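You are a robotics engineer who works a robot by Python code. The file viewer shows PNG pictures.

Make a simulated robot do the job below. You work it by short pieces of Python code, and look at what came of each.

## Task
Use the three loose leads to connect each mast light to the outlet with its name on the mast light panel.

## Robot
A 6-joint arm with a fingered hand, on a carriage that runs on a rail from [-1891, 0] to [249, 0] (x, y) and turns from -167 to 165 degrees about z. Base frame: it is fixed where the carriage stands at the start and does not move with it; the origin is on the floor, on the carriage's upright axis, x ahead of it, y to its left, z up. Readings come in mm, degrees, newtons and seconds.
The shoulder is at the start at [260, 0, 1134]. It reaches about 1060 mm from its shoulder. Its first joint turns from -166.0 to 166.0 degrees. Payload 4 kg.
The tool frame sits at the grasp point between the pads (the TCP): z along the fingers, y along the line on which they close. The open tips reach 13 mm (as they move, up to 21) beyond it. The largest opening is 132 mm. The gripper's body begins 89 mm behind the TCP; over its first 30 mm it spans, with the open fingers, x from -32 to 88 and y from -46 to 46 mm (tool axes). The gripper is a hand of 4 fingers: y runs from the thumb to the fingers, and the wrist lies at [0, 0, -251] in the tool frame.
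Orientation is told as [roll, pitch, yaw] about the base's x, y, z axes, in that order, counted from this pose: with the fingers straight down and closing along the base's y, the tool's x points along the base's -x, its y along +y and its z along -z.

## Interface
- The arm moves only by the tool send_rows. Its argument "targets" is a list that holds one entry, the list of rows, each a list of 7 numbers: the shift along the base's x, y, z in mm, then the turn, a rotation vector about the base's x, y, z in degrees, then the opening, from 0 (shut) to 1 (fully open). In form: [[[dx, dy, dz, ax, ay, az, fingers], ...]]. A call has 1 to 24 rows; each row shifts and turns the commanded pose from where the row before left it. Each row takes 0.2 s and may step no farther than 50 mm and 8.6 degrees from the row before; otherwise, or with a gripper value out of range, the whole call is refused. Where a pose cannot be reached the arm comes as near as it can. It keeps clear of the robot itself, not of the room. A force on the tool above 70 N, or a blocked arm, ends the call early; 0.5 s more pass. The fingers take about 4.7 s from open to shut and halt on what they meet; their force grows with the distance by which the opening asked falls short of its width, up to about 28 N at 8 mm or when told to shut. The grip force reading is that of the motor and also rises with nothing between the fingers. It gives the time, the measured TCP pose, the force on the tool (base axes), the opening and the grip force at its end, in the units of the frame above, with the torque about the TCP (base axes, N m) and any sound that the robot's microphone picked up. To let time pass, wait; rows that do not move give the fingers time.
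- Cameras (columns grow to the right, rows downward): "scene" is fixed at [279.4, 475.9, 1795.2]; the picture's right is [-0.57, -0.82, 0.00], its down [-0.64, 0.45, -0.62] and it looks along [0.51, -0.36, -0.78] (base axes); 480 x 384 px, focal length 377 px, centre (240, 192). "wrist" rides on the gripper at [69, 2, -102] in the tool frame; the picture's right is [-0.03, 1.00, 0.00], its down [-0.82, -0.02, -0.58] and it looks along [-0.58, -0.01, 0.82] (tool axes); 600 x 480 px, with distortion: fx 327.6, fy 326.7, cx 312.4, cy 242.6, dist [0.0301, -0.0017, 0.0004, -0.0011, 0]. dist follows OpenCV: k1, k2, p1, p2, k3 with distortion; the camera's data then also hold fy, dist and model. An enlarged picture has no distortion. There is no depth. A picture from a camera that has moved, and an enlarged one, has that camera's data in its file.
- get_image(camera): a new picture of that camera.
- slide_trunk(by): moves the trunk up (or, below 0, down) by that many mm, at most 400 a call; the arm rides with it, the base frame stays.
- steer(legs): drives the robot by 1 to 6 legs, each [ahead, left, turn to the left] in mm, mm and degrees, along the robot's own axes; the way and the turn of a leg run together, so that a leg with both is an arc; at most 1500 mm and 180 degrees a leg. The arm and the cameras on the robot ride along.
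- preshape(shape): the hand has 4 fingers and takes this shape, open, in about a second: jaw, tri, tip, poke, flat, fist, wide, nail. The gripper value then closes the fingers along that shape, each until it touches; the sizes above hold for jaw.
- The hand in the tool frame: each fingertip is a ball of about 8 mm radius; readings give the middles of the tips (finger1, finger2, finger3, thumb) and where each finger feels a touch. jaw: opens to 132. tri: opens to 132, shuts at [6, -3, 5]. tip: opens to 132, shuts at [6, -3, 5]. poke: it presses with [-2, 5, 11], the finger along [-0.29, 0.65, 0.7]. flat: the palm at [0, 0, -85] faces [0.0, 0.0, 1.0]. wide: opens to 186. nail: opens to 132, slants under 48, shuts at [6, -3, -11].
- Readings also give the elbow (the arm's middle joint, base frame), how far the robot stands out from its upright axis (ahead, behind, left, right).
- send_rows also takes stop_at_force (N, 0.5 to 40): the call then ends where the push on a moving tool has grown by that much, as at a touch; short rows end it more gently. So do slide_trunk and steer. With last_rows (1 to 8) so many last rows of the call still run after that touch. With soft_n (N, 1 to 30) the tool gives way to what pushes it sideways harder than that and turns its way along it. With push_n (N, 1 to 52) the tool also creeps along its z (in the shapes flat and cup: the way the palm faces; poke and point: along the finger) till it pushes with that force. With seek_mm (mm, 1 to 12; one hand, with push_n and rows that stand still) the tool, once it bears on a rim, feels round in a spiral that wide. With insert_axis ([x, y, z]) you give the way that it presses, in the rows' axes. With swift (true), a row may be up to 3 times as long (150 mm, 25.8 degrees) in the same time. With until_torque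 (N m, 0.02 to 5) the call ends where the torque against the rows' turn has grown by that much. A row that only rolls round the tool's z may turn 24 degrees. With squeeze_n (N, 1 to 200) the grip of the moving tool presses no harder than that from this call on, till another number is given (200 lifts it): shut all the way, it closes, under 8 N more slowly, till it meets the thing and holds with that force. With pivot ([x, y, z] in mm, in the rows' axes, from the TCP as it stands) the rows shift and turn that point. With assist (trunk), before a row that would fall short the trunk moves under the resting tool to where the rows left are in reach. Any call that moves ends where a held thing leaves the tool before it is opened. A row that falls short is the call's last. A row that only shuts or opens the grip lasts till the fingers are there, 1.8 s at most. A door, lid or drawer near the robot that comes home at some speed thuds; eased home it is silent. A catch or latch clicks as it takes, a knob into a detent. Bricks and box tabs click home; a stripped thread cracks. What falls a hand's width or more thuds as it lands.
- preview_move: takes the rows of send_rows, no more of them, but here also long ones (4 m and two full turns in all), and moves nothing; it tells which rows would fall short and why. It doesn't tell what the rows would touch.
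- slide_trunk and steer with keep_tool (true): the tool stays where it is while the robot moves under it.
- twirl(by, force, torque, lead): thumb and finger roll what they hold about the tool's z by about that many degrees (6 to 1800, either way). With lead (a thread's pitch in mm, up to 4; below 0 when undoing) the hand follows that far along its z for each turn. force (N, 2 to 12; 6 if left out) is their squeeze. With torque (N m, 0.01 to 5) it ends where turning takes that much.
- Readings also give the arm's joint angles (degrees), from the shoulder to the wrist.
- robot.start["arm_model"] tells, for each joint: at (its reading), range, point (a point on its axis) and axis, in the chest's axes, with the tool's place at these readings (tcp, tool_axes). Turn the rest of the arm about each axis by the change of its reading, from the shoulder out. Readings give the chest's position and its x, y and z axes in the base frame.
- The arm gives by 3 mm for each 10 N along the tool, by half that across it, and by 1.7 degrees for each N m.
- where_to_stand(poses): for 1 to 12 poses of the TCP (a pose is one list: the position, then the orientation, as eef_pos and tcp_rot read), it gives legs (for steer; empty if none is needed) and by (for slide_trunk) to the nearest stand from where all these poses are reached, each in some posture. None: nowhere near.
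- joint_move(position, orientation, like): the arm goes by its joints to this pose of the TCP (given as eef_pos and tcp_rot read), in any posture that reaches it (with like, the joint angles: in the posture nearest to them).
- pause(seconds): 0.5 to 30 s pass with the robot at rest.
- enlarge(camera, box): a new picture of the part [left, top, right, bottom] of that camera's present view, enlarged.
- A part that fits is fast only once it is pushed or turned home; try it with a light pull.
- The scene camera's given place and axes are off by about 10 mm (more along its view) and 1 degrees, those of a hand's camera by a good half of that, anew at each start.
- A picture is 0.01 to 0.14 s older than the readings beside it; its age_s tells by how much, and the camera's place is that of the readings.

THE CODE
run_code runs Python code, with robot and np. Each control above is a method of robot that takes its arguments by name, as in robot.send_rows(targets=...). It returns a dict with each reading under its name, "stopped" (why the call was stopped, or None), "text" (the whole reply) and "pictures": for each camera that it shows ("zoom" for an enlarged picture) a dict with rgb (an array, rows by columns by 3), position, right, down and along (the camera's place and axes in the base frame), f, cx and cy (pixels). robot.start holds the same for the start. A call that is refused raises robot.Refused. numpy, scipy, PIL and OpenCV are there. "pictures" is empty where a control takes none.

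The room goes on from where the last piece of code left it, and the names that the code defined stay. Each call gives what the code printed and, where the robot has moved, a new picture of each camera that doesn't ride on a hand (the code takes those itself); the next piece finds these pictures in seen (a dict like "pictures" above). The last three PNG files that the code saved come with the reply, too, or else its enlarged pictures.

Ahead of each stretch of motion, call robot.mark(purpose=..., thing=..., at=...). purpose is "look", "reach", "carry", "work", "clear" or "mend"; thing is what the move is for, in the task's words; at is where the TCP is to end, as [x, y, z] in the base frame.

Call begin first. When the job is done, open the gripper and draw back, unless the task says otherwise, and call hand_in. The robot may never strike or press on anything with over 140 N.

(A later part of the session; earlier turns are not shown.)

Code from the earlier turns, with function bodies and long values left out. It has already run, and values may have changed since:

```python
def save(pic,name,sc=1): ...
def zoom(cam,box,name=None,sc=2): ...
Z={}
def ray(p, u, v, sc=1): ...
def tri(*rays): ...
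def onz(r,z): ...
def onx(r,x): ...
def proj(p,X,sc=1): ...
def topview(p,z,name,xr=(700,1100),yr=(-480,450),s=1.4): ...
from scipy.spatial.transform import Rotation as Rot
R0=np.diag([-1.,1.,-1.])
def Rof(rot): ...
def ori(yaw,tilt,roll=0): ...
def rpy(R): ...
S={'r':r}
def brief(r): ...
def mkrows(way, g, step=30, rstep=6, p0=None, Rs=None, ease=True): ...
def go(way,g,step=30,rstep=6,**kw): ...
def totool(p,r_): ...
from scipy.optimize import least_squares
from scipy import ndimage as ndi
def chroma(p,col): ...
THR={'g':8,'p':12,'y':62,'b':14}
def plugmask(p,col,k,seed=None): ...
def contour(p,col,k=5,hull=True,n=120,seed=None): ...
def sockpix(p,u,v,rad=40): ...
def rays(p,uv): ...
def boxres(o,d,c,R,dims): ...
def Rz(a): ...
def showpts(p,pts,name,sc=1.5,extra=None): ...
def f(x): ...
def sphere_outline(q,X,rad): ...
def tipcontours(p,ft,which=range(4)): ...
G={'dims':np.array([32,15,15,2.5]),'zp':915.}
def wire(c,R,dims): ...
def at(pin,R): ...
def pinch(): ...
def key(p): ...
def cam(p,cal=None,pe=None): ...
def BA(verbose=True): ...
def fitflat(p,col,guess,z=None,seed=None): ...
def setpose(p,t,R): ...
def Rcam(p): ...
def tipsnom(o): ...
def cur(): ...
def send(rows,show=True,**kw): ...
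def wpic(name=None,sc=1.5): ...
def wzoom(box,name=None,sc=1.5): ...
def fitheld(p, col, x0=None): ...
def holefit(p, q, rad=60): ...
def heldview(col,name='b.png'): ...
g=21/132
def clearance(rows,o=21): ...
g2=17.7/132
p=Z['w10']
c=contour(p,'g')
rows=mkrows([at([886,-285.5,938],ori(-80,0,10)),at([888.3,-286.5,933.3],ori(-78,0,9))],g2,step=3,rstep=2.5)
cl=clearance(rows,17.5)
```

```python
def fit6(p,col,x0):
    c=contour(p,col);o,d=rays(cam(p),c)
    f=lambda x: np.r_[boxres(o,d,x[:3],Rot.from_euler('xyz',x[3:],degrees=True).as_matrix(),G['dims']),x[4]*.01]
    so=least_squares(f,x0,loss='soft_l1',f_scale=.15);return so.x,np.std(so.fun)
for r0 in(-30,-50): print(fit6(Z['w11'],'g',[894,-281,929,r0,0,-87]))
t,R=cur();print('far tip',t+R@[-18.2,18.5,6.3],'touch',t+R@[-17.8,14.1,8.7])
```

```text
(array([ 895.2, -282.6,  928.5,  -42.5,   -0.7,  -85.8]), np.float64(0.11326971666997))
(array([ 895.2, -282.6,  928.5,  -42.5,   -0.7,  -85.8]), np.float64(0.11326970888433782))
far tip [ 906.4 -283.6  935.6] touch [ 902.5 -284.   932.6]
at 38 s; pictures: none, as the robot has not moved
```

```python
r=send([[-1,0,1.5,0,0,0,g2],[-0.7,0,2,0,0,0,g2],[0.2,0,2,0,0,0,g2],[0.7,0,1.5,0,0,0,g2]])
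Z['w12']=wzoom([220,150,420,350],'b.png',1.5)
print(fit6(Z['w12'],'g',[890,-281,927,0,0,-86]))
```

```text
clock: 39.4
eef_pos: [881.9, -271.4, 945.1]
tcp_rot: [8.6, 0.2, -78.0]
wrist_force: [0.2, -1.7, -0.2]
ft_torque: [0.01, 0.01, 0.0]
opening: 16.5
gripper_force: 0.0
fingertips: [[18.4, 16.7, 5.3], [-18.2, 15.1, 4.8], [-18.5, -16.8, 5.6], [19.1, -16.9, 4.5]]
joint angles: [25.5, 45.9, 0.0, 83.4, 7.8, 44.1, -42.8]
joints allow a turn about the tool's z of: [210.0, -130.0]
est [ 882.6 -270.3  945.7] pinch [ 887.1 -287.8  940.9]
(array([ 890.3, -283. ,  928.3,   -1.4,   -1.1,  -86.1]), np.float64(0.11775664859132988))
at 39 s; pictures: scene, b.png
```

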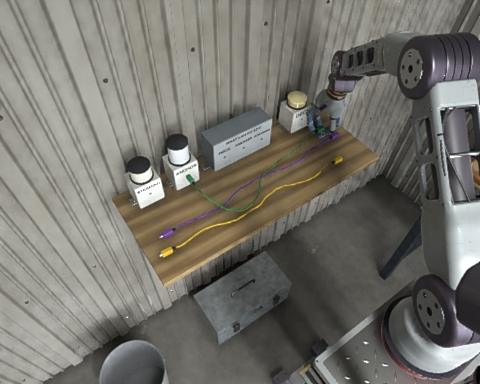

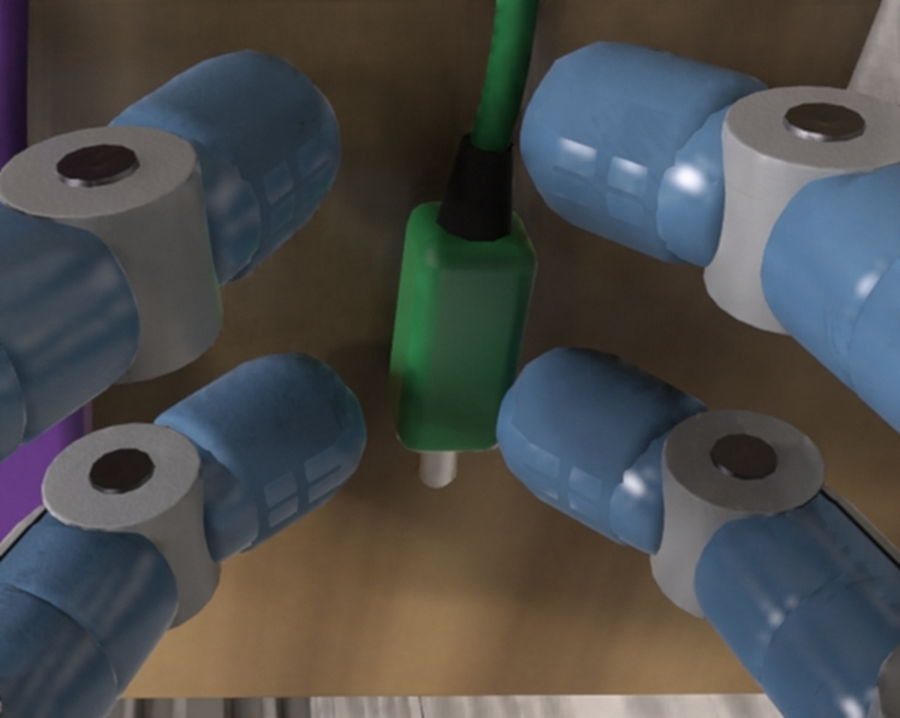

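```python
t,R=cur();S['cmd']=(t+[-0.3,1.0,-1.3],R);S['n']=5   # plug is at (890,-282,927) in this frame
rows=[[0.4,0,0,0,0,0,g],[0.5,0,0,0,0,0,g]]
t,R=cur()
rows+=mkrows([at([887.9,-287.3,932.4],ori(-78,0,9))],g,step=2.5,rstep=2.5,p0=t+[.9,0,0])
print(clearance(rows,21))
r=send(rows,stop_at_force=4)
Z['w13']=wzoom([220,150,420,350],'b.png',1.5)
print(fit6(Z['w13'],'g',[890,-281,927,0,0,-86]))
```

```text
[[1.8 1.5 1.6 1.7 1.8 1.9 2. ]
 [8.  8.  7.1 5.3 3.  1.4 0.7]]
clock: 40.9
eef_pos: [884.2, -270.8, 937.2]
tcp_rot: [8.9, -0.1, -78.0]
wrist_force: [-0.8, -0.4, -0.5]
ft_torque: [0.0, 0.0, 0.0]
opening: 20.5
gripper_force: 0.1
fingertips: [[17.9, 17.1, 5.0], [-18.2, 18.5, 4.7], [-18.4, -19.8, 5.1], [19.0, -18.9, 5.3]]
touch: [-, -, -, [17.6, -21.3, 14.3]]
joint angles: [25.4, 46.4, 0.0, 83.8, 7.8, 42.9, -42.9]
joints allow a turn about the tool's z of: [210.0, -130.0]
est [ 883.6 -270.   937.2] pinch [ 888.  -287.5  932.4]
(array([ 888.7, -281.7,  927.3,    0.2,    3.3,  -85.3]), np.float64(0.11589783030626155))
at 41 s; pictures: scene, b.png
```

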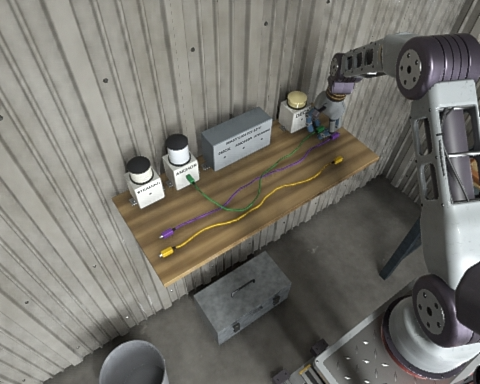

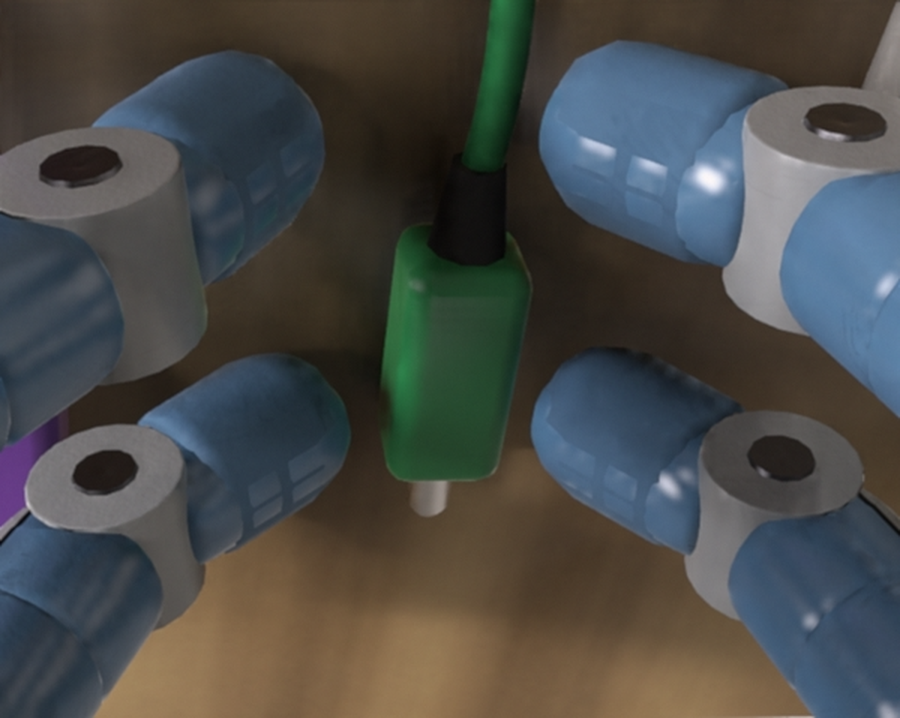

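```python
robot.mark(purpose='work',thing='right plug of the green lead',at=[873,-263,934])
rows=mkrows([at([885,-286.3,931.3],ori(-79,0,5.5)),at([879,-283.5,930.4],ori(-84,0,2.5)),at([873.3,-281,929.6],ori(-88,0,0))],g2,step=3,rstep=2.5)
cl=clearance(rows,18);print(cl)
if cl[0].min()>1.2:
    r=send(rows,stop_at_force=8)
    Z['w14']=wzoom([220,150,420,350],'b.png',1.5)
    print(fit6(Z['w14'],'g',[875,-281,927,0,0,-88]))
```

```text
[[2.4 1.8 2.1 2.4 2.5 2.8 3.2 3.4]
 [0.9 0.8 0.8 0.8 0.9 0.8 0.8 0.8]]
clock: 43.0
eef_pos: [873.2, -263.4, 933.9]
tcp_rot: [0.1, 0.0, -88.1]
wrist_force: [0.0, 0.6, 1.6]
ft_torque: [0.03, 0.05, 0.01]
opening: 17.3
gripper_force: 0.1
fingertips: [[17.9, 17.0, 4.8], [-18.0, 17.3, 5.4], [-18.0, -16.9, 5.1], [18.6, -17.3, 5.1]]
touch: [-, -, [-19.6, -18.8, 10.4], [16.3, -18.7, 14.5]]
joint angles: [23.3, 48.6, 0.0, 79.2, 0.1, 52.0, -25.2]
joints allow a turn about the tool's z of: [190.0, -140.0]
est [ 872.8 -263.1  934.3] pinch [ 873.4 -281.1  929.5]
(array([ 875.3, -283.2,  927.2,    0.3,    1.2,  -86.9]), np.float64(0.08078735274923729))
at 43 s; pictures: scene, b.png
```

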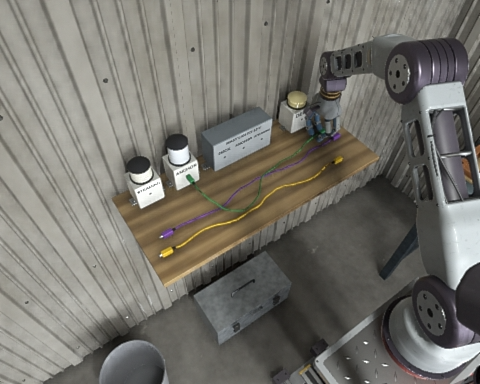

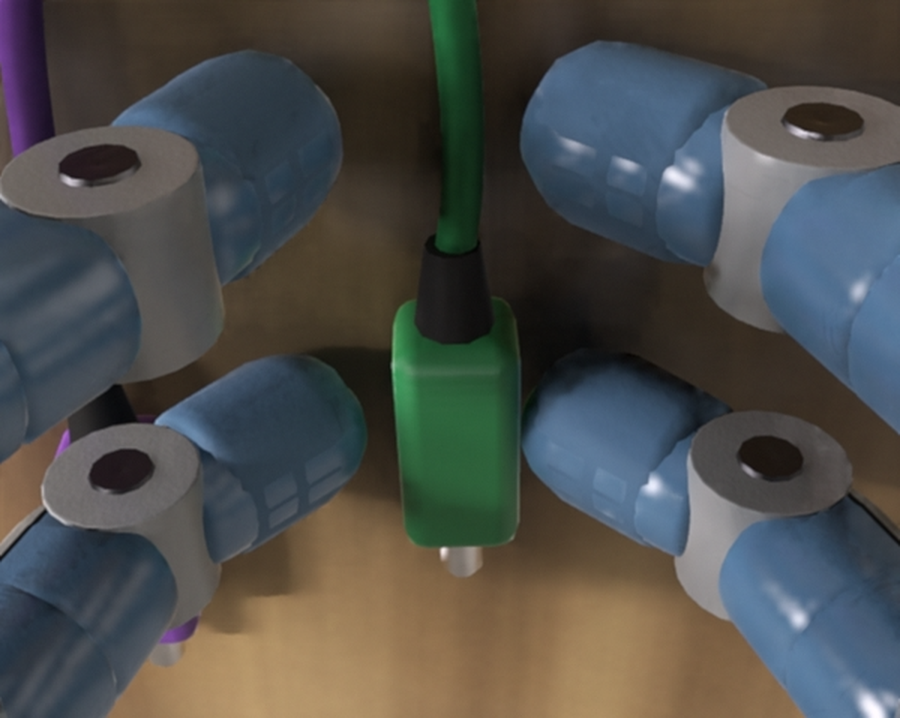

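```python
robot.mark(purpose='reach',thing='right plug of the green lead',at=[874,-264,935])
r=send([[1.2,-0.8,0.3,0,0,0,g2],[0,0,0,0,0,0,0],[0,0,0,0,0,0,0]])
tgt=at([893,-1,967.5],ori(0,0))
if r['gripper_force']>20:
    robot.mark(purpose='carry',thing='green lead plug to the ANCHOR outlet',at=[float(v) for v in tgt[0]])
    r=go([at([872,-279,950],ori(-85,0)),at([862,-205,975],ori(-42,0)),at([862,-90,974],ori(-10,0)),at([872,-12,969],ori(0,0)),tgt],0,step=20,rstep=7)
    p=wpic('a.png',1.5)
    p,h=heldview('g')
```

```text
clock: 44.8
eef_pos: [874.2, -264.3, 935.0]
tcp_rot: [0.2, 0.0, -88.1]
wrist_force: [-0.4, 0.2, -0.8]
mean force: [0.01, 0.29, 0.25]
ft_torque: [-0.01, 0.01, -0.05]
opening: 0.2
gripper_force: 28.1
fingertips: [[18.5, 5.2, 5.2], [-18.8, 13.0, 4.5], [-17.6, -11.1, 4.0], [18.8, -4.9, 4.9]]
touch: [-, [-18.0, 8.2, 4.4], [-17.5, -5.7, 4.1], -]
joint angles: [23.4, 48.7, 0.0, 78.9, 0.2, 52.2, -25.3]
joints allow a turn about the tool's z of: [190.0, -140.0]
est [ 874.  -263.9  934.7] pinch [ 874.6 -281.9  929.9]
clock: 49.7
eef_pos: [874.5, -1.3, 972.0]
tcp_rot: [-0.4, 0.1, -0.2]
wrist_force: [-0.3, 0.1, 0.9]
ft_torque: [0.0, 0.03, -0.04]
opening: 0.2
gripper_force: 28.3
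fingertips: [[17.8, 4.9, 3.9], [-18.8, 13.0, 4.5], [-17.6, -11.1, 4.0], [18.8, -4.9, 4.9]]
touch: [-, [-18.1, 8.0, 4.6], [-18.0, -6.4, 4.4], -]
joint angles: [0.0, 39.6, 0.0, 90.5, -0.5, 49.9, -89.5]
joints allow a turn about the tool's z of: [260.0, -80.0]
est [874.9  -1.1 972.2] pinch [892.9  -1.1 967.4]
plug in hand [ 2.2  0.9 -2.2 -0.4 -5.2  0.4] res 0.05 centre [895.1  -0.2 965.3] tip [919.5  -0.  967.4]
at 52 s; pictures: scene, a.png, b.png
```

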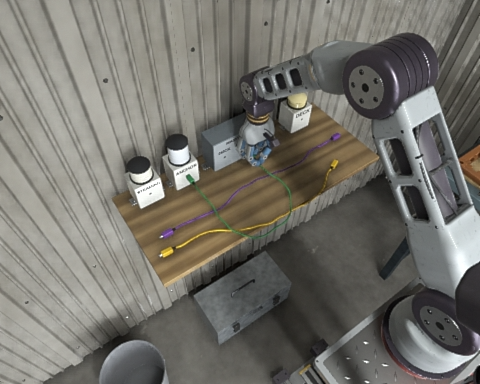

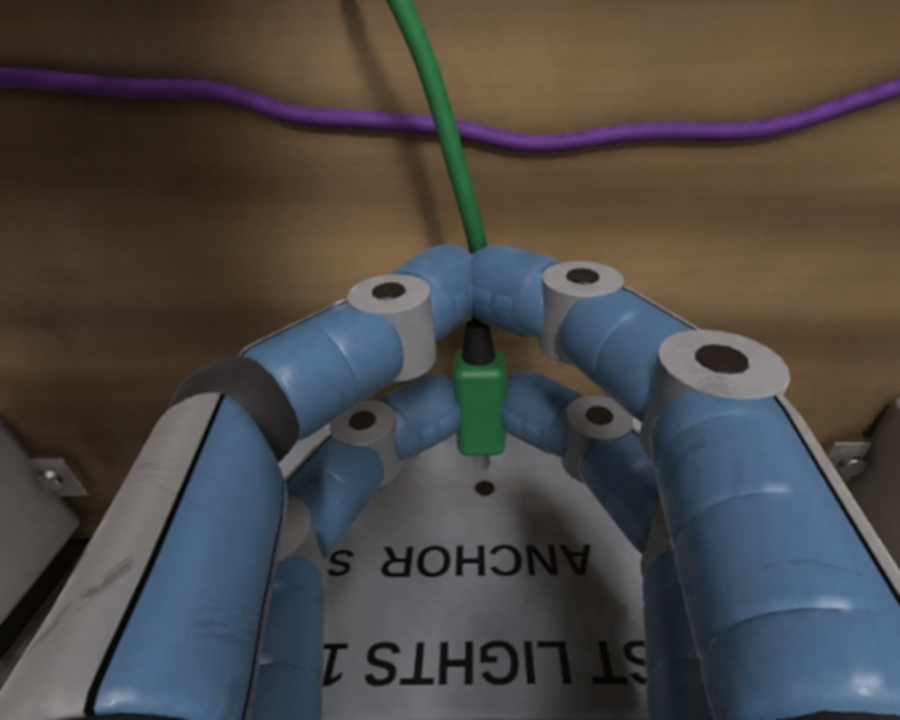

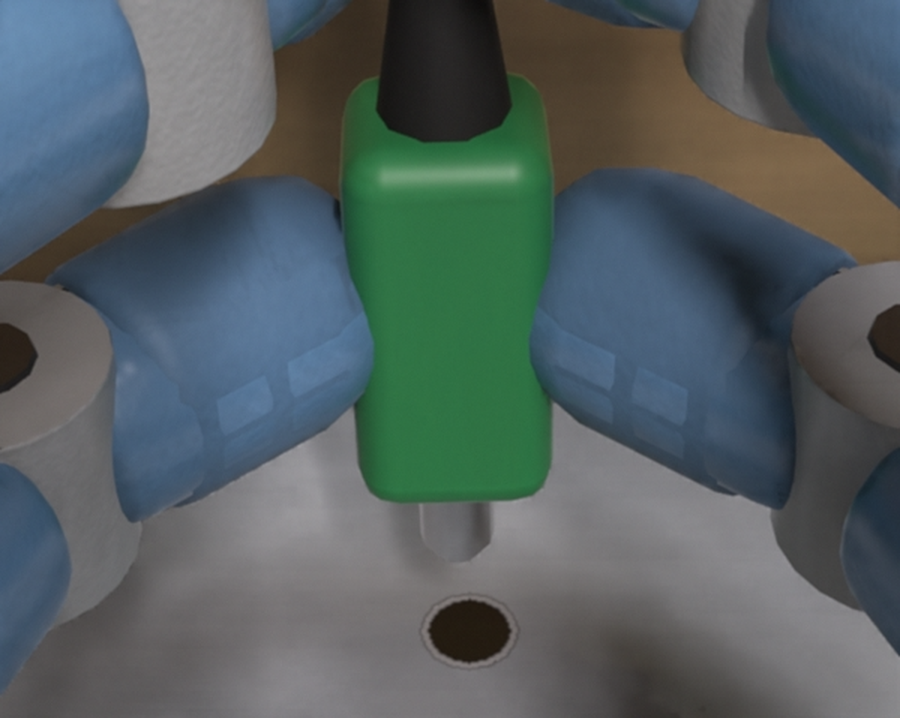

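```python
def aim(p,h,ysock):
    uv=proj(cam(p),[930,ysock,965.3]);a=ndi.gaussian_filter(p['rgb'].astype(float).mean(2),9)
    u,v=int(uv[0]),int(uv[1]);sub=a[v-30:v+30,u-45:u+45];j=np.unravel_index(np.argmin(sub),sub.shape)
    q,sz=sockpix(p,u-45+j[1],v-30+j[0],45);hf=holefit(p,q)
    t,R=cur();tip=pinch()+R@R0.T@h[1]
    with np.printoptions(precision=2): print('hole',hf,'tip',tip,'delta',hf[0]-tip)
    return hf[0]-tip
dl=aim(p,h,0.5)
Z['s15']=zoom('scene',[150,110,370,286],'a.png')
```

```text
hole (array([930.  ,   0.72, 966.01]), np.float64(6.309504502125949), np.float64(0.04011253615683873), np.float64(123.86568797285929)) tip [919.47  -0.04 967.44] delta [10.53  0.77 -1.43]
at 55 s; pictures: a.png
```

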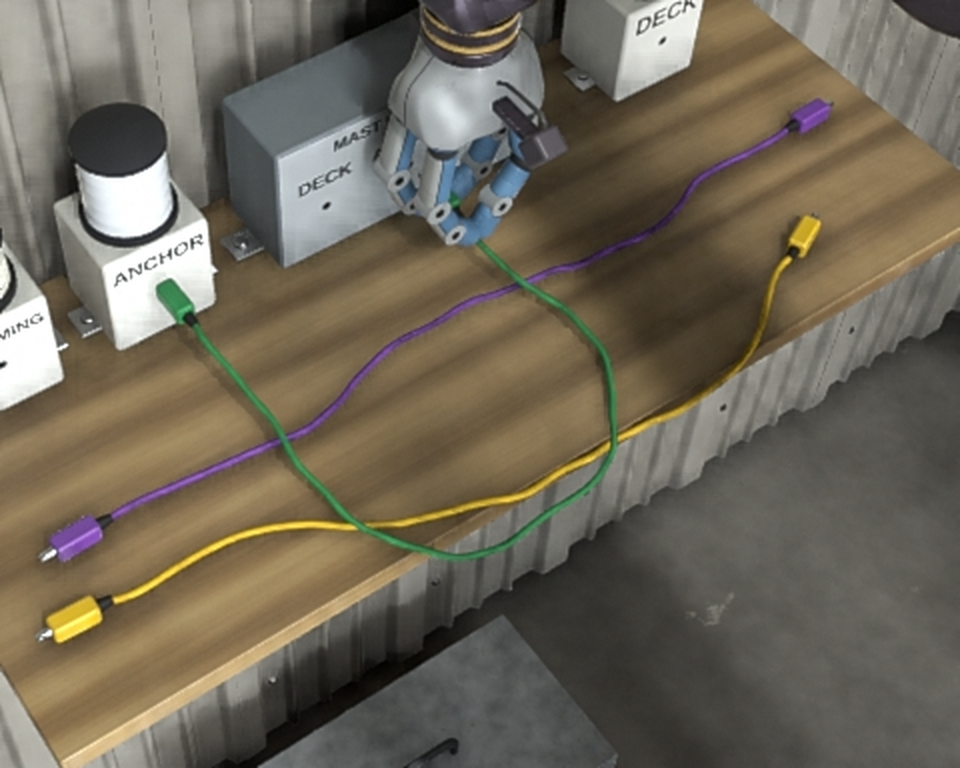

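```python
def insert(dl,col,thing):
    t,R=cur()
    robot.mark(purpose='work',thing=thing,at=[float(v) for v in t+dl+[11,0,0]])
    a=(dl[0]-2)/3
    r=send([[a,(dl[1]-.2)*.6,dl[2]*.6,0,0,0,0],[a,(dl[1]-.2)*.4,dl[2]*.4,0,0,0,0],[a,0,0,0,0,0,0]]+[[1.75,0,0,0,0,0,0]]*4,show=False,stop_at_force=5)
    print('in:',r['eef_pos'],r['wrist_force'],r['stopped'])
    if r['stopped']: heldview(col);return False
    t,R=cur()
    r=send([[1.2,0,0.03,0,0,0,0]]*8+[[0,0,0,0,0,0,0]]*2,stop_at_force=18)
    if not r['stopped']: S['cmd']=(t+[9.6,0,.24],R);S['n']=6
    return 'snap' in r['text'] or 'click' in r['text']
def tug(col):
    r=S['r'];fx=r.get('mean force',r['wrist_force'])[0];d=(3.3-fx)/2.3
    t,R=cur()
    r=send([[-d/4,0,0,0,0,0,0]]*4+[[0,0,0,0,0,0,0]]*2)
    S['cmd']=(t-[d,0,0],R)
    heldview(col)
ok=insert(dl,'g','green lead plug into the ANCHOR outlet')
if ok: tug('g')
```

```text
(pose reset; expected [890.4  -0.5 970.8] )
in: [890.2, -0.5, 969.4] [-1.2, 0.9, -1.1] stopped in row 7: the force on the tool changed by as much as was asked; the commanded pose now lies on the row's line, as far along as the tool got
plug in hand [ 2.2  0.7 -2.2 -0.6 -6.7  1. ] res 0.05 centre [910.4   0.1 962.3] tip [934.7   0.5 965.2]
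at 57 s; pictures: scene, b.png
```

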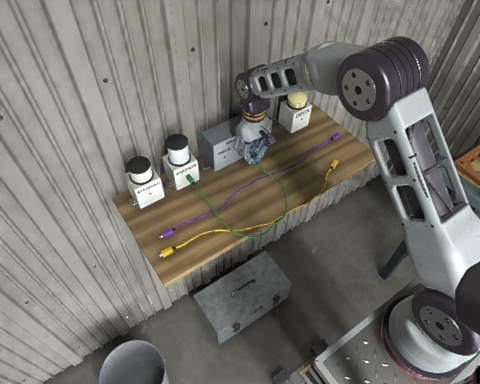

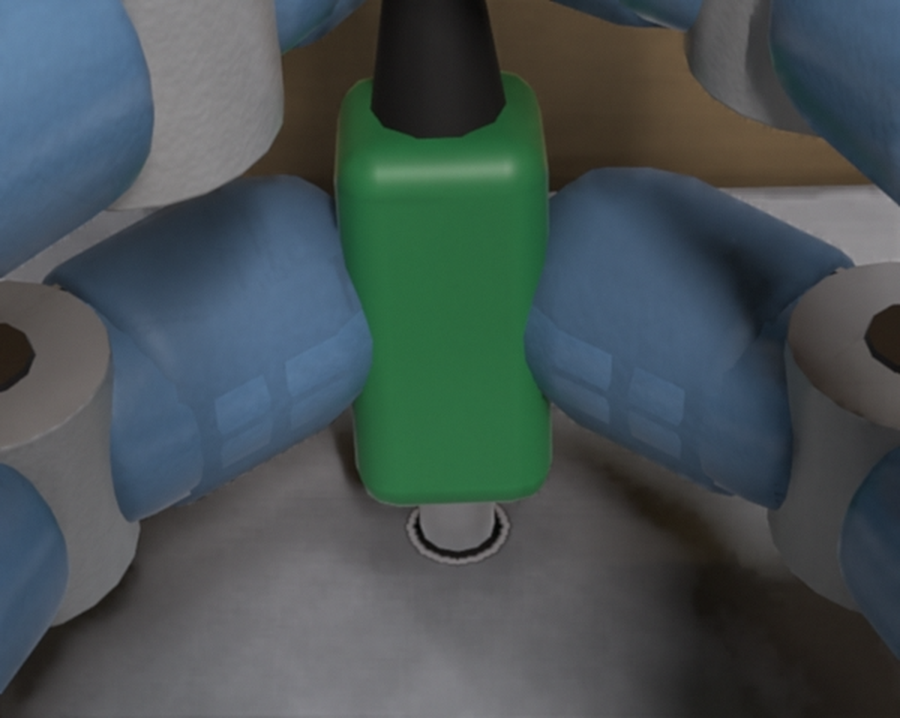

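```python
S['cmd']=(np.array([890.1,-0.5,970.5]),ori(0,0));S['n']=5
t,R=cur()
rows=[[0.6,0.15,0.8,0,0,0,0],[1.2,0.1,0.5,0,0,0,0],[1.2,0,0.3,0,0,0,0]]+[[1.2,0,0,0,0,0,0]]*6+[[0,0,0,0,0,0,0]]*2
r=send(rows,stop_at_force=18)
if not r['stopped']: S['cmd']=(t+np.sum(rows,0)[:3],R);S['n']=6
if 'snap' in r['text']: tug('g')
else: heldview('g')
```

```text
(pose reset; expected [900.3  -0.2 972.1] )
clock: 59.6
eef_pos: [896.1, 0.3, 971.5]
tcp_rot: [-0.4, 0.6, -0.2]
wrist_force: [-12.4, 0.1, -2.5]
mean force: [-11.31, -0.37, -2.98]
ft_torque: [0.02, 0.22, -0.04]
opening: 0.2
gripper_force: 28.2
fingertips: [[17.8, 4.9, 3.9], [-17.9, 11.8, 3.9], [-17.6, -11.1, 4.0], [19.6, -4.2, 4.9]]
touch: [-, [-18.7, 7.9, 3.4], [-17.8, -5.7, 4.9], -]
joint angles: [0.0, 42.6, 0.0, 84.9, -0.4, 53.1, -89.5]
joints allow a turn about the tool's z of: [260.0, -80.0]
heard: snap
est [896.1   0.3 971.5] pinch [914.    0.2 966.5]
clock: 60.9
eef_pos: [896.1, -2.0, 970.1]
tcp_rot: [-0.3, 0.1, -0.1]
wrist_force: [3.8, 0.1, -3.6]
mean force: [3.77, -0.19, -3.92]
ft_torque: [0.02, 0.18, -0.04]
opening: 0.2
gripper_force: 27.9
fingertips: [[17.8, 4.9, 3.9], [-17.9, 11.8, 3.9], [-17.6, -11.1, 4.0], [19.6, -4.2, 4.9]]
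touch: [-, [-18.7, 7.8, 4.1], [-17.7, -5.5, 4.2], -]
joint angles: [0.0, 42.1, 0.0, 85.8, -0.4, 52.2, -89.5]
joints allow a turn about the tool's z of: [260.0, -80.0]
est [894.3  -0.5 971.8] pinch [912.3  -0.6 967. ]
plug in hand [ 2.6  0.6 -3.  -0.7 -5.5  1.4] res 0.05 centre [914.5   0.3 964.3] tip [938.9   0.9 966.6]
at 61 s; pictures: scene, b.png
```

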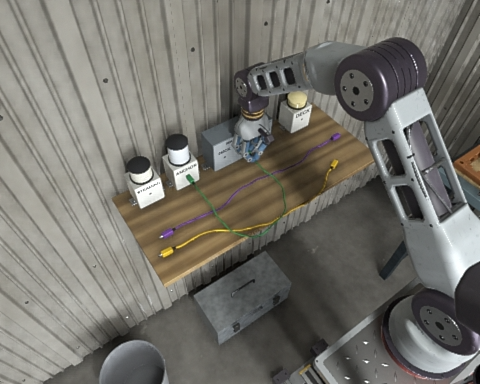

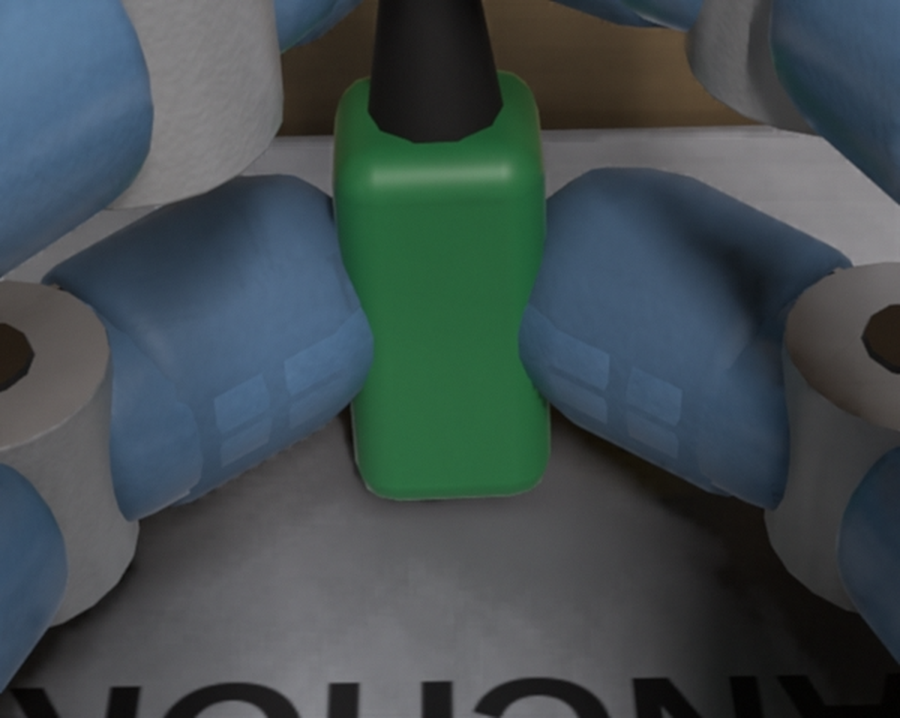

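```python
Z['s16']=zoom('scene',[295,125,375,189],'a.png',1.5)
yR=fitflat(Z['s16'],'y',[738,-212,927,-60],z=927);print(yR)
print(fitflat(Z['s16'],'p',[838,-298,927,-90],z=927))
Z['s16b']=zoom('scene',[100,70,400,310])
topview(cam(Z['s16b']),923,'b.png',xr=(620,1050),yr=(-420,450))
```

```text
(array([ 748.5, -209.8,  927. ,  -64.5]), np.float64(0.4017972980198718))
(array([ 834.3, -297.7,  927. ,  -88.4]), np.float64(0.3248130929360746))
at 61 s; pictures: a.png, b.png
```

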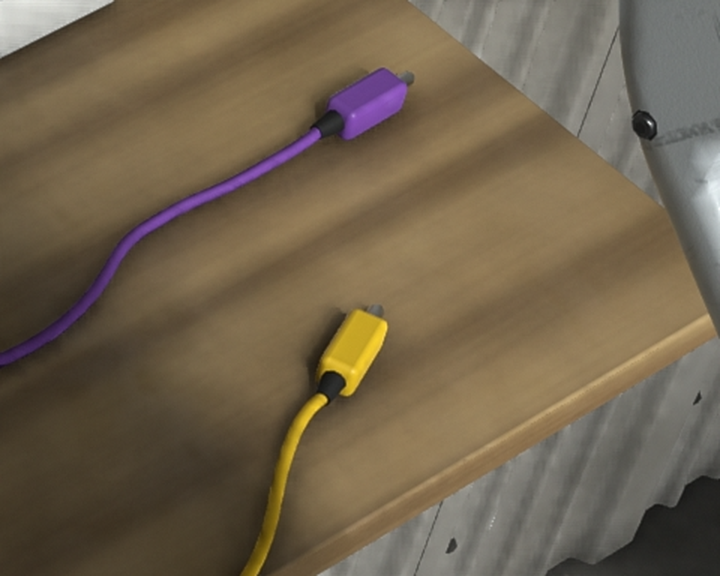

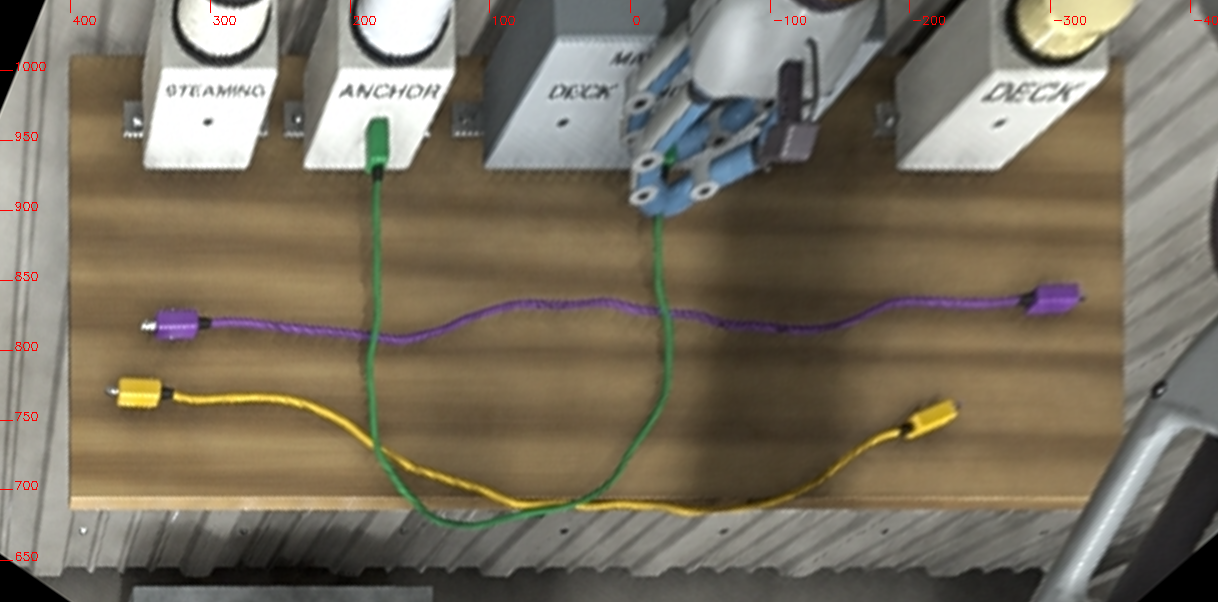

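```python
g=24/132
def release(thing):
    t,R=cur();f=S['r'].get('mean force',[3,0,0])
    robot.mark(purpose='clear',thing=thing,at=[float(v) for v in t+[-8,0,30]])
    r=send([[1.5,float(np.clip(f[1]/3,-1,1)),float(np.clip(f[2]/3.5,-1.3,1.3)),0,0,0,0],[0,0,0,0,0,0,g]],show=False)
    print('released',r['opening'],r['wrist_force'],r['stopped'],r.get('touch'))
    return r['opening']>19 and not r['stopped']
def hover(way,col,guess,thing):
    robot.mark(purpose='reach',thing=thing,at=[float(v) for v in way[-1][0]-[0,0,30]])
    rows=mkrows(way,g,step=26,rstep=7)
    pv=robot.preview_move(targets=[rows[:24]])['text'];print(len(rows),pv.split('\n')[0])
    if 'every row' not in pv: return None
    r=send(rows)
    p=wzoom([220,150,420,330],'b.png',1.5)
    a=fitflat(p,col,guess);b=fitflat(p,col,guess,z=927);print(a,b)
    return a[0],b[0]
if release('green lead plug in the ANCHOR outlet'):
    fl=hover([at([908,-1,992],ori(0,0)),at([860,-60,1003],ori(-20,0)),at([748.5,-211,960],ori(-64,0))],'y',[749,-213,927,-64],'right plug of the yellow lead')
```

```text
released 24.5 [-0.6, 0.7, 0.1] None None
13 every row is in reach
clock: 65.3
eef_pos: [740.8, -195.4, 965.6]
tcp_rot: [0.2, 0.0, -64.0]
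wrist_force: [-0.5, 0.1, 0.4]
ft_torque: [0.02, -0.01, 0.02]
opening: 24.3
gripper_force: 0.1
fingertips: [[17.9, 20.1, 5.2], [-18.5, 19.5, 5.2], [-17.8, -20.1, 4.8], [19.6, -21.1, 5.2]]
joint angles: [22.3, 30.1, 0.0, 110.3, 0.3, 39.5, -48.5]
joints allow a turn about the tool's z of: [220.0, -120.0]
est [ 740.6 -194.9  964.9] pinch [ 748.5 -211.1  960.1]
(array([ 752.9, -220.9,  910.1,  -65.9]), np.float64(0.80327601977043)) (array([ 749.4, -211.8,  926.9,  -65.7]), np.float64(1.1130788846503488))
at 65 s; pictures: scene, b.png
```

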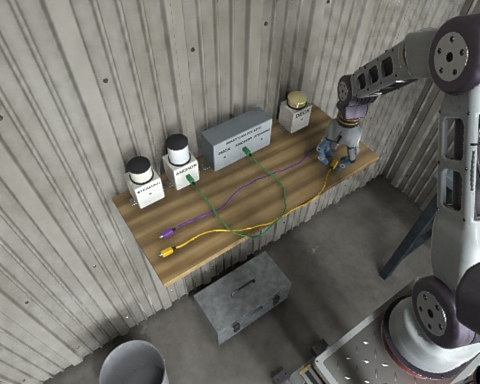

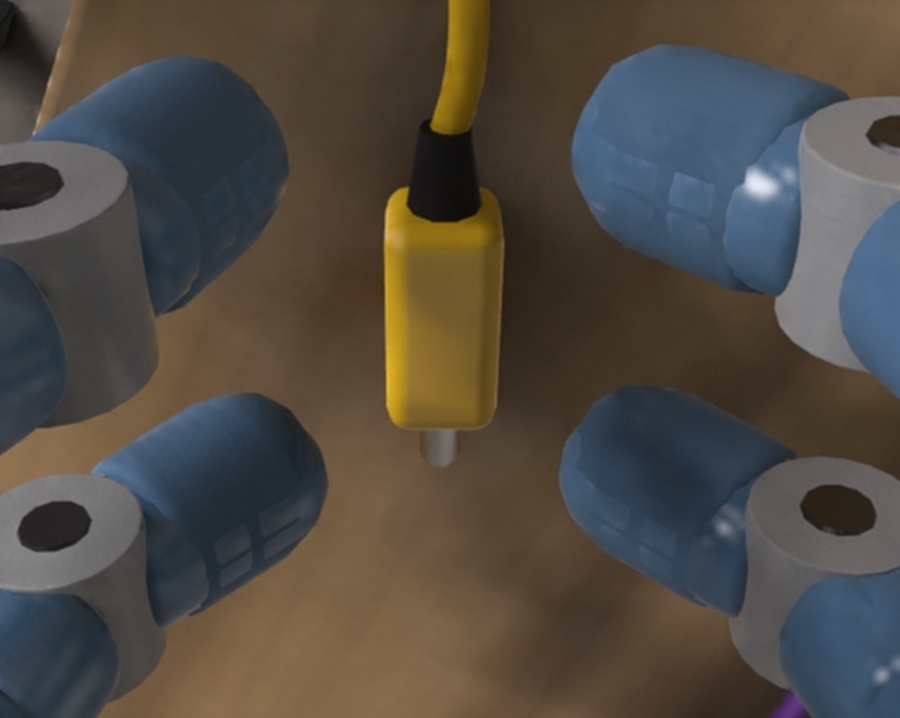

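```python
_ch=chroma
def chroma(p,col):
    if col!='y': return _ch(p,col)
    a=ndi.gaussian_filter(np.asarray(p['rgb']).astype(float),(0.7,0.7,0));m=np.minimum(a[...,0],a[...,1])
    return (m-a[...,2])/(m+15)*130
THR['y']=56
p=wzoom([220,150,420,330])
a=fitflat(p,'y',[749,-213,927,-64]);b=fitflat(p,'y',[749,-213,927,-64],z=927);print(a,b)
showpts(p,contour(p,'y'),'a.png')
```

```text
(array([ 749.5, -212.2,  926.9,  -65.9]), np.float64(0.06622392516600885)) (array([ 749.4, -212.1,  927. ,  -65.9]), np.float64(0.06639069234006365))
at 65 s; pictures: a.png
```

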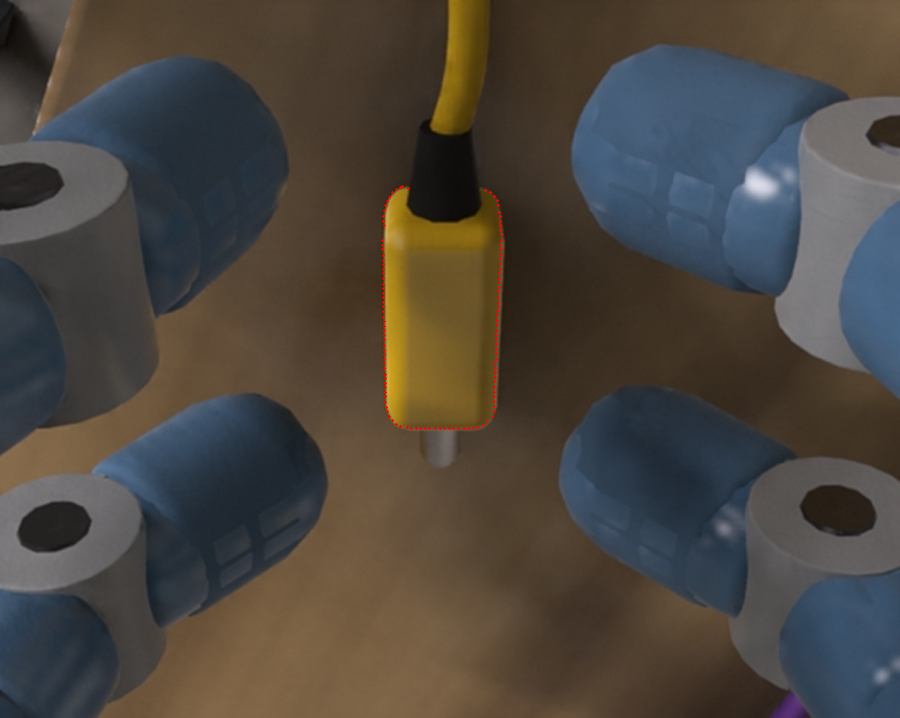

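```python
def grasp(b,thing):
    f_=Rz(b[3])[:,0];tg=at(np.array([b[0],b[1],929.8])-1.0*f_,ori(b[3],0))
    robot.mark(purpose='reach',thing=thing,at=[float(v) for v in tg[0]])
    r=go([tg],g,step=6,rstep=3,stop_at_force=6,show=False)
    print('down',r['eef_pos'],r['wrist_force'],r['stopped'],r.get('touch'))
    if r['stopped']: return False
    r=send([[0,0,0,0,0,0,0],[0,0,0,0,0,0,0]],show=False)
    print('shut',r['gripper_force'],r['fingertips'],r.get('touch'),r['wrist_force'])
    ft=r['fingertips'];return ft[1][1]-ft[2][1]>20
def carry(way,col,ysock,thing):
    tgt=at([893,ysock-1,966.7],ori(0,0))
    robot.mark(purpose='carry',thing=thing,at=[float(v) for v in tgt[0]])
    r=go(way+[tgt],0,step=18,rstep=7)
    wpic('a.png',1.5)
    p,h=heldview(col)
    return aim(p,h,ysock),h
if grasp(b[0],'right plug of the yellow lead'):
    dl,h=carry([at([753,-210,950],ori(-62,0)),at([815,-150,970],ori(-28,0)),at([868,-77,968],ori(-2,0))],'y',-67.3,'yellow lead plug to the STEAMING outlet')
```

```text
down [741.6, -195.2, 935.6] [0.0, 0.0, 0.0] None None
shut 27.6 [[17.9, 5.2, 5.5], [-18.1, 12.1, 5.0], [-18.3, -11.3, 3.2], [19.0, -2.3, 4.9]] [None, [-18.7, 7.9, 5.3], [-18.5, -6.9, 4.6], None] [-0.6, -0.4, -0.3]
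clock: 72.7
eef_pos: [874.2, -68.6, 970.7]
tcp_rot: [-0.1, 0.2, 0.0]
wrist_force: [0.6, 0.9, 0.0]
ft_torque: [0.01, 0.0, -0.01]
opening: 0.1
gripper_force: 28.1
fingertips: [[17.6, 6.0, 6.1], [-18.1, 12.1, 5.0], [-18.3, -11.3, 3.2], [19.0, -2.3, 4.9]]
touch: [-, [-18.9, 7.9, 5.1], [-18.1, -6.9, 4.2], -]
joint angles: [6.3, 40.1, 0.0, 89.7, -0.2, 50.3, -96.1]
joints allow a turn about the tool's z of: [260.0, -70.0]
est [874.9 -68.3 971.4] pinch [892.9 -68.4 966.5]
plug in hand [ 2.   0.3 -2.5 -1.9 -8.3  1.3] res 0.07 centre [894.9 -68.1 964.1] tip [919.1 -67.5 967.5]
hole (array([930.  , -67.71, 966.67]), np.float64(6.290253572996384), np.float64(0.03894608717248687), np.float64(123.83019269250588)) tip [919.1  -67.54 967.54] delta [10.9  -0.17 -0.87]
at 75 s; pictures: scene, a.png, b.png
```

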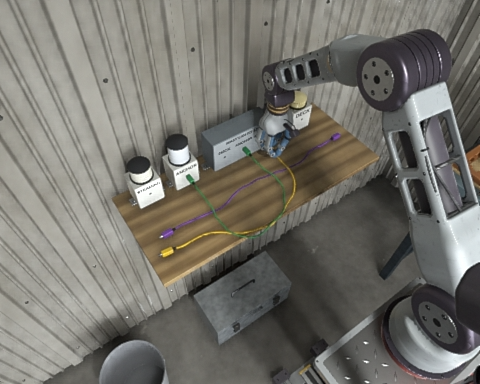

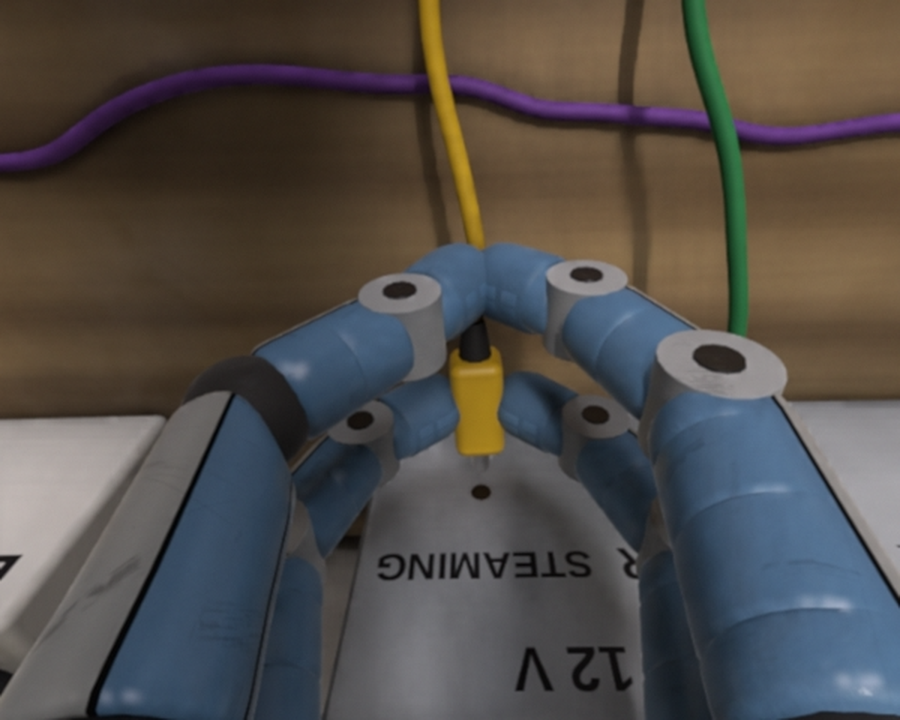

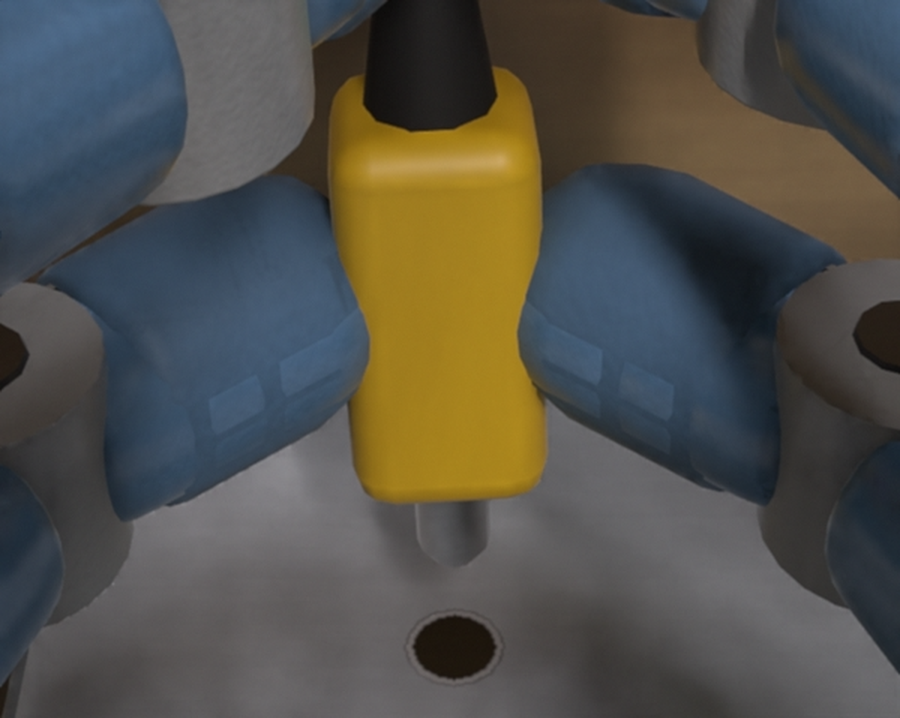

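```python
def feed(dl,h,col,thing,lean=0,dyaw=0,dz=-0.5):
    t,R=cur();tip=pinch()+R@R0.T@h[1];tl=R.T@(tip-t)
    R1=Rz(dyaw)@Rot.from_euler('y',lean,degrees=True).as_matrix()@R
    t1=tip+dl+[-3,-0.1,dz]-R1@tl
    robot.mark(purpose='work',thing=thing,at=[float(v) for v in t1+[14,0,0]])
    rows=mkrows([(t1,R1)],0,step=3,rstep=1.5,ease=False)+[[1.75,0,0,0,0,0,0]]*4
    r=send(rows,show=False,stop_at_force=6)
    print('in:',r['eef_pos'],r['wrist_force'],r['stopped'],r.get('touch'))
    if not r['stopped']: S['cmd']=(t1+[7,0,0],R1)
    return not r['stopped'] and r['wrist_force'][0]>-3.5
def press(col,up=0.6,n=9):
    t,R=cur()
    rows=[[1.2,0,up/3,0,0,0,0]]*3+[[1.2,0,0,0,0,0,0]]*(n-3)+[[0,0,0,0,0,0,0]]*2
    r=send(rows,stop_at_force=18)
    if not r['stopped']: S['cmd']=(t+np.sum(rows,0)[:3],R);S['n']=6
    if 'snap' in r['text']: tug(col)
    else: heldview(col)
if feed(dl,h,'y','yellow lead plug into the STEAMING outlet',lean=3.5,dyaw=-0.8): press('y')
else: heldview('y')
```

```text
in: [889.4, -68.8, 972.5] [-1.8, -0.4, -0.4] None [None, [-18.5, 7.0, 4.5], [-18.0, -7.1, 4.7], None]
(pose reset; expected [900.9 -68.  973.3] )
clock: 80.0
eef_pos: [896.7, -69.2, 972.8]
tcp_rot: [0.0, 3.9, -0.8]
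wrist_force: [-10.5, 0.5, 0.1]
mean force: [-10.15, -0.19, 0.23]
ft_torque: [-0.01, 0.12, -0.01]
opening: 0.1
gripper_force: 27.8
fingertips: [[18.1, 7.2, 5.6], [-18.1, 12.1, 5.0], [-18.3, -11.3, 3.2], [19.0, -2.3, 4.9]]
touch: [-, [-18.8, 7.6, 5.6], [-17.7, -6.8, 4.8], -]
joint angles: [6.0, 44.8, 0.0, 80.3, -0.4, 58.8, -94.9]
joints allow a turn about the tool's z of: [260.0, -70.0]
heard: snap
est [896.7 -69.2 972.8] pinch [914.3 -69.4 966.8]
clock: 81.3
eef_pos: [897.6, -69.2, 973.1]
tcp_rot: [-0.2, 3.4, -0.8]
wrist_force: [3.0, 0.0, -1.1]
mean force: [3.38, -0.36, -0.34]
ft_torque: [0.0, 0.05, -0.01]
opening: 0.1
gripper_force: 28.4
fingertips: [[18.1, 7.2, 5.6], [-18.1, 12.1, 5.0], [-18.3, -11.3, 3.2], [19.0, -2.3, 4.9]]
touch: [-, [-19.0, 7.4, 5.0], [-17.7, -7.0, 5.4], -]
joint angles: [6.0, 44.3, 0.0, 81.2, -0.4, 57.9, -94.9]
joints allow a turn about the tool's z of: [260.0, -70.0]
est [895.5 -68.2 973.3] pinch [913.1 -68.5 967.4]
plug in hand [ 2.   0.3 -2.6 -1.8 -6.7  2. ] res 0.06 centre [914.5 -68.  964.6] tip [939.  -67.5 965.9]
at 81 s; pictures: scene, b.png
```

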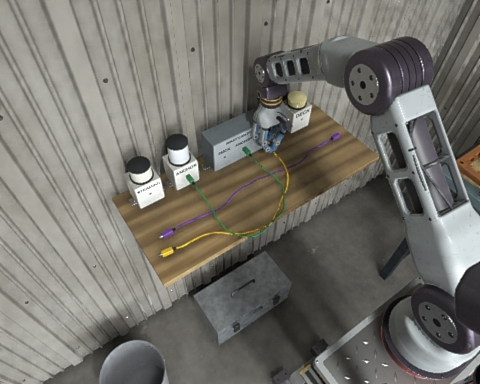

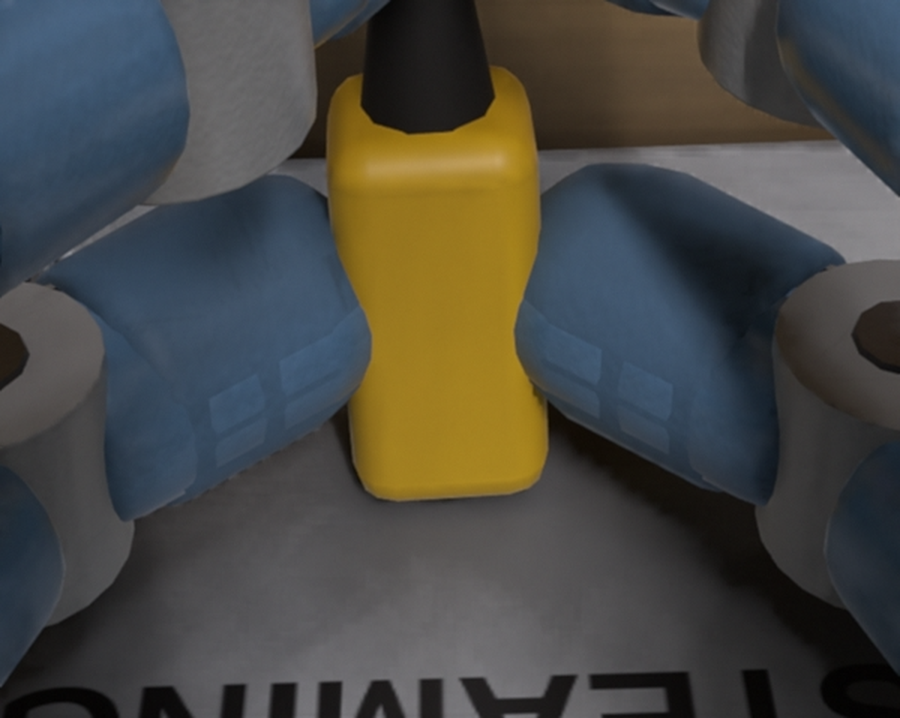

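```python
if release('yellow lead plug in the STEAMING outlet'):
    fl=hover([at([907,-68.5,992],ori(0,-2)),at([862,-150,1000],ori(-35,0)),at([835.5,-300,960],ori(-89,0))],'p',[835,-302,927,-89],'right plug of the purple lead')
```

```text
released 23.7 [0.0, 0.3, 0.2] None None
16 every row is in reach
clock: 86.2
eef_pos: [834.5, -283.2, 965.4]
tcp_rot: [-0.1, 0.1, -89.2]
wrist_force: [-0.9, 0.6, 0.1]
ft_torque: [-0.01, -0.01, 0.01]
opening: 23.5
gripper_force: 0.0
fingertips: [[18.4, 20.4, 4.6], [-17.9, 19.8, 5.3], [-18.1, -20.9, 5.7], [19.2, -19.9, 6.0]]
joint angles: [26.2, 43.2, 0.0, 84.8, 0.0, 52.2, -27.1]
joints allow a turn about the tool's z of: [200.0, -140.0]
est [ 835.1 -282.2  964.9] pinch [ 835.4 -300.2  960.1]
(array([ 835.6, -299.7,  929.3,  -87.7]), np.float64(0.12230098363958661)) (array([ 835.6, -300.7,  927.9,  -87.7]), np.float64(0.25996403102497667))
at 86 s; pictures: scene, b.png
```

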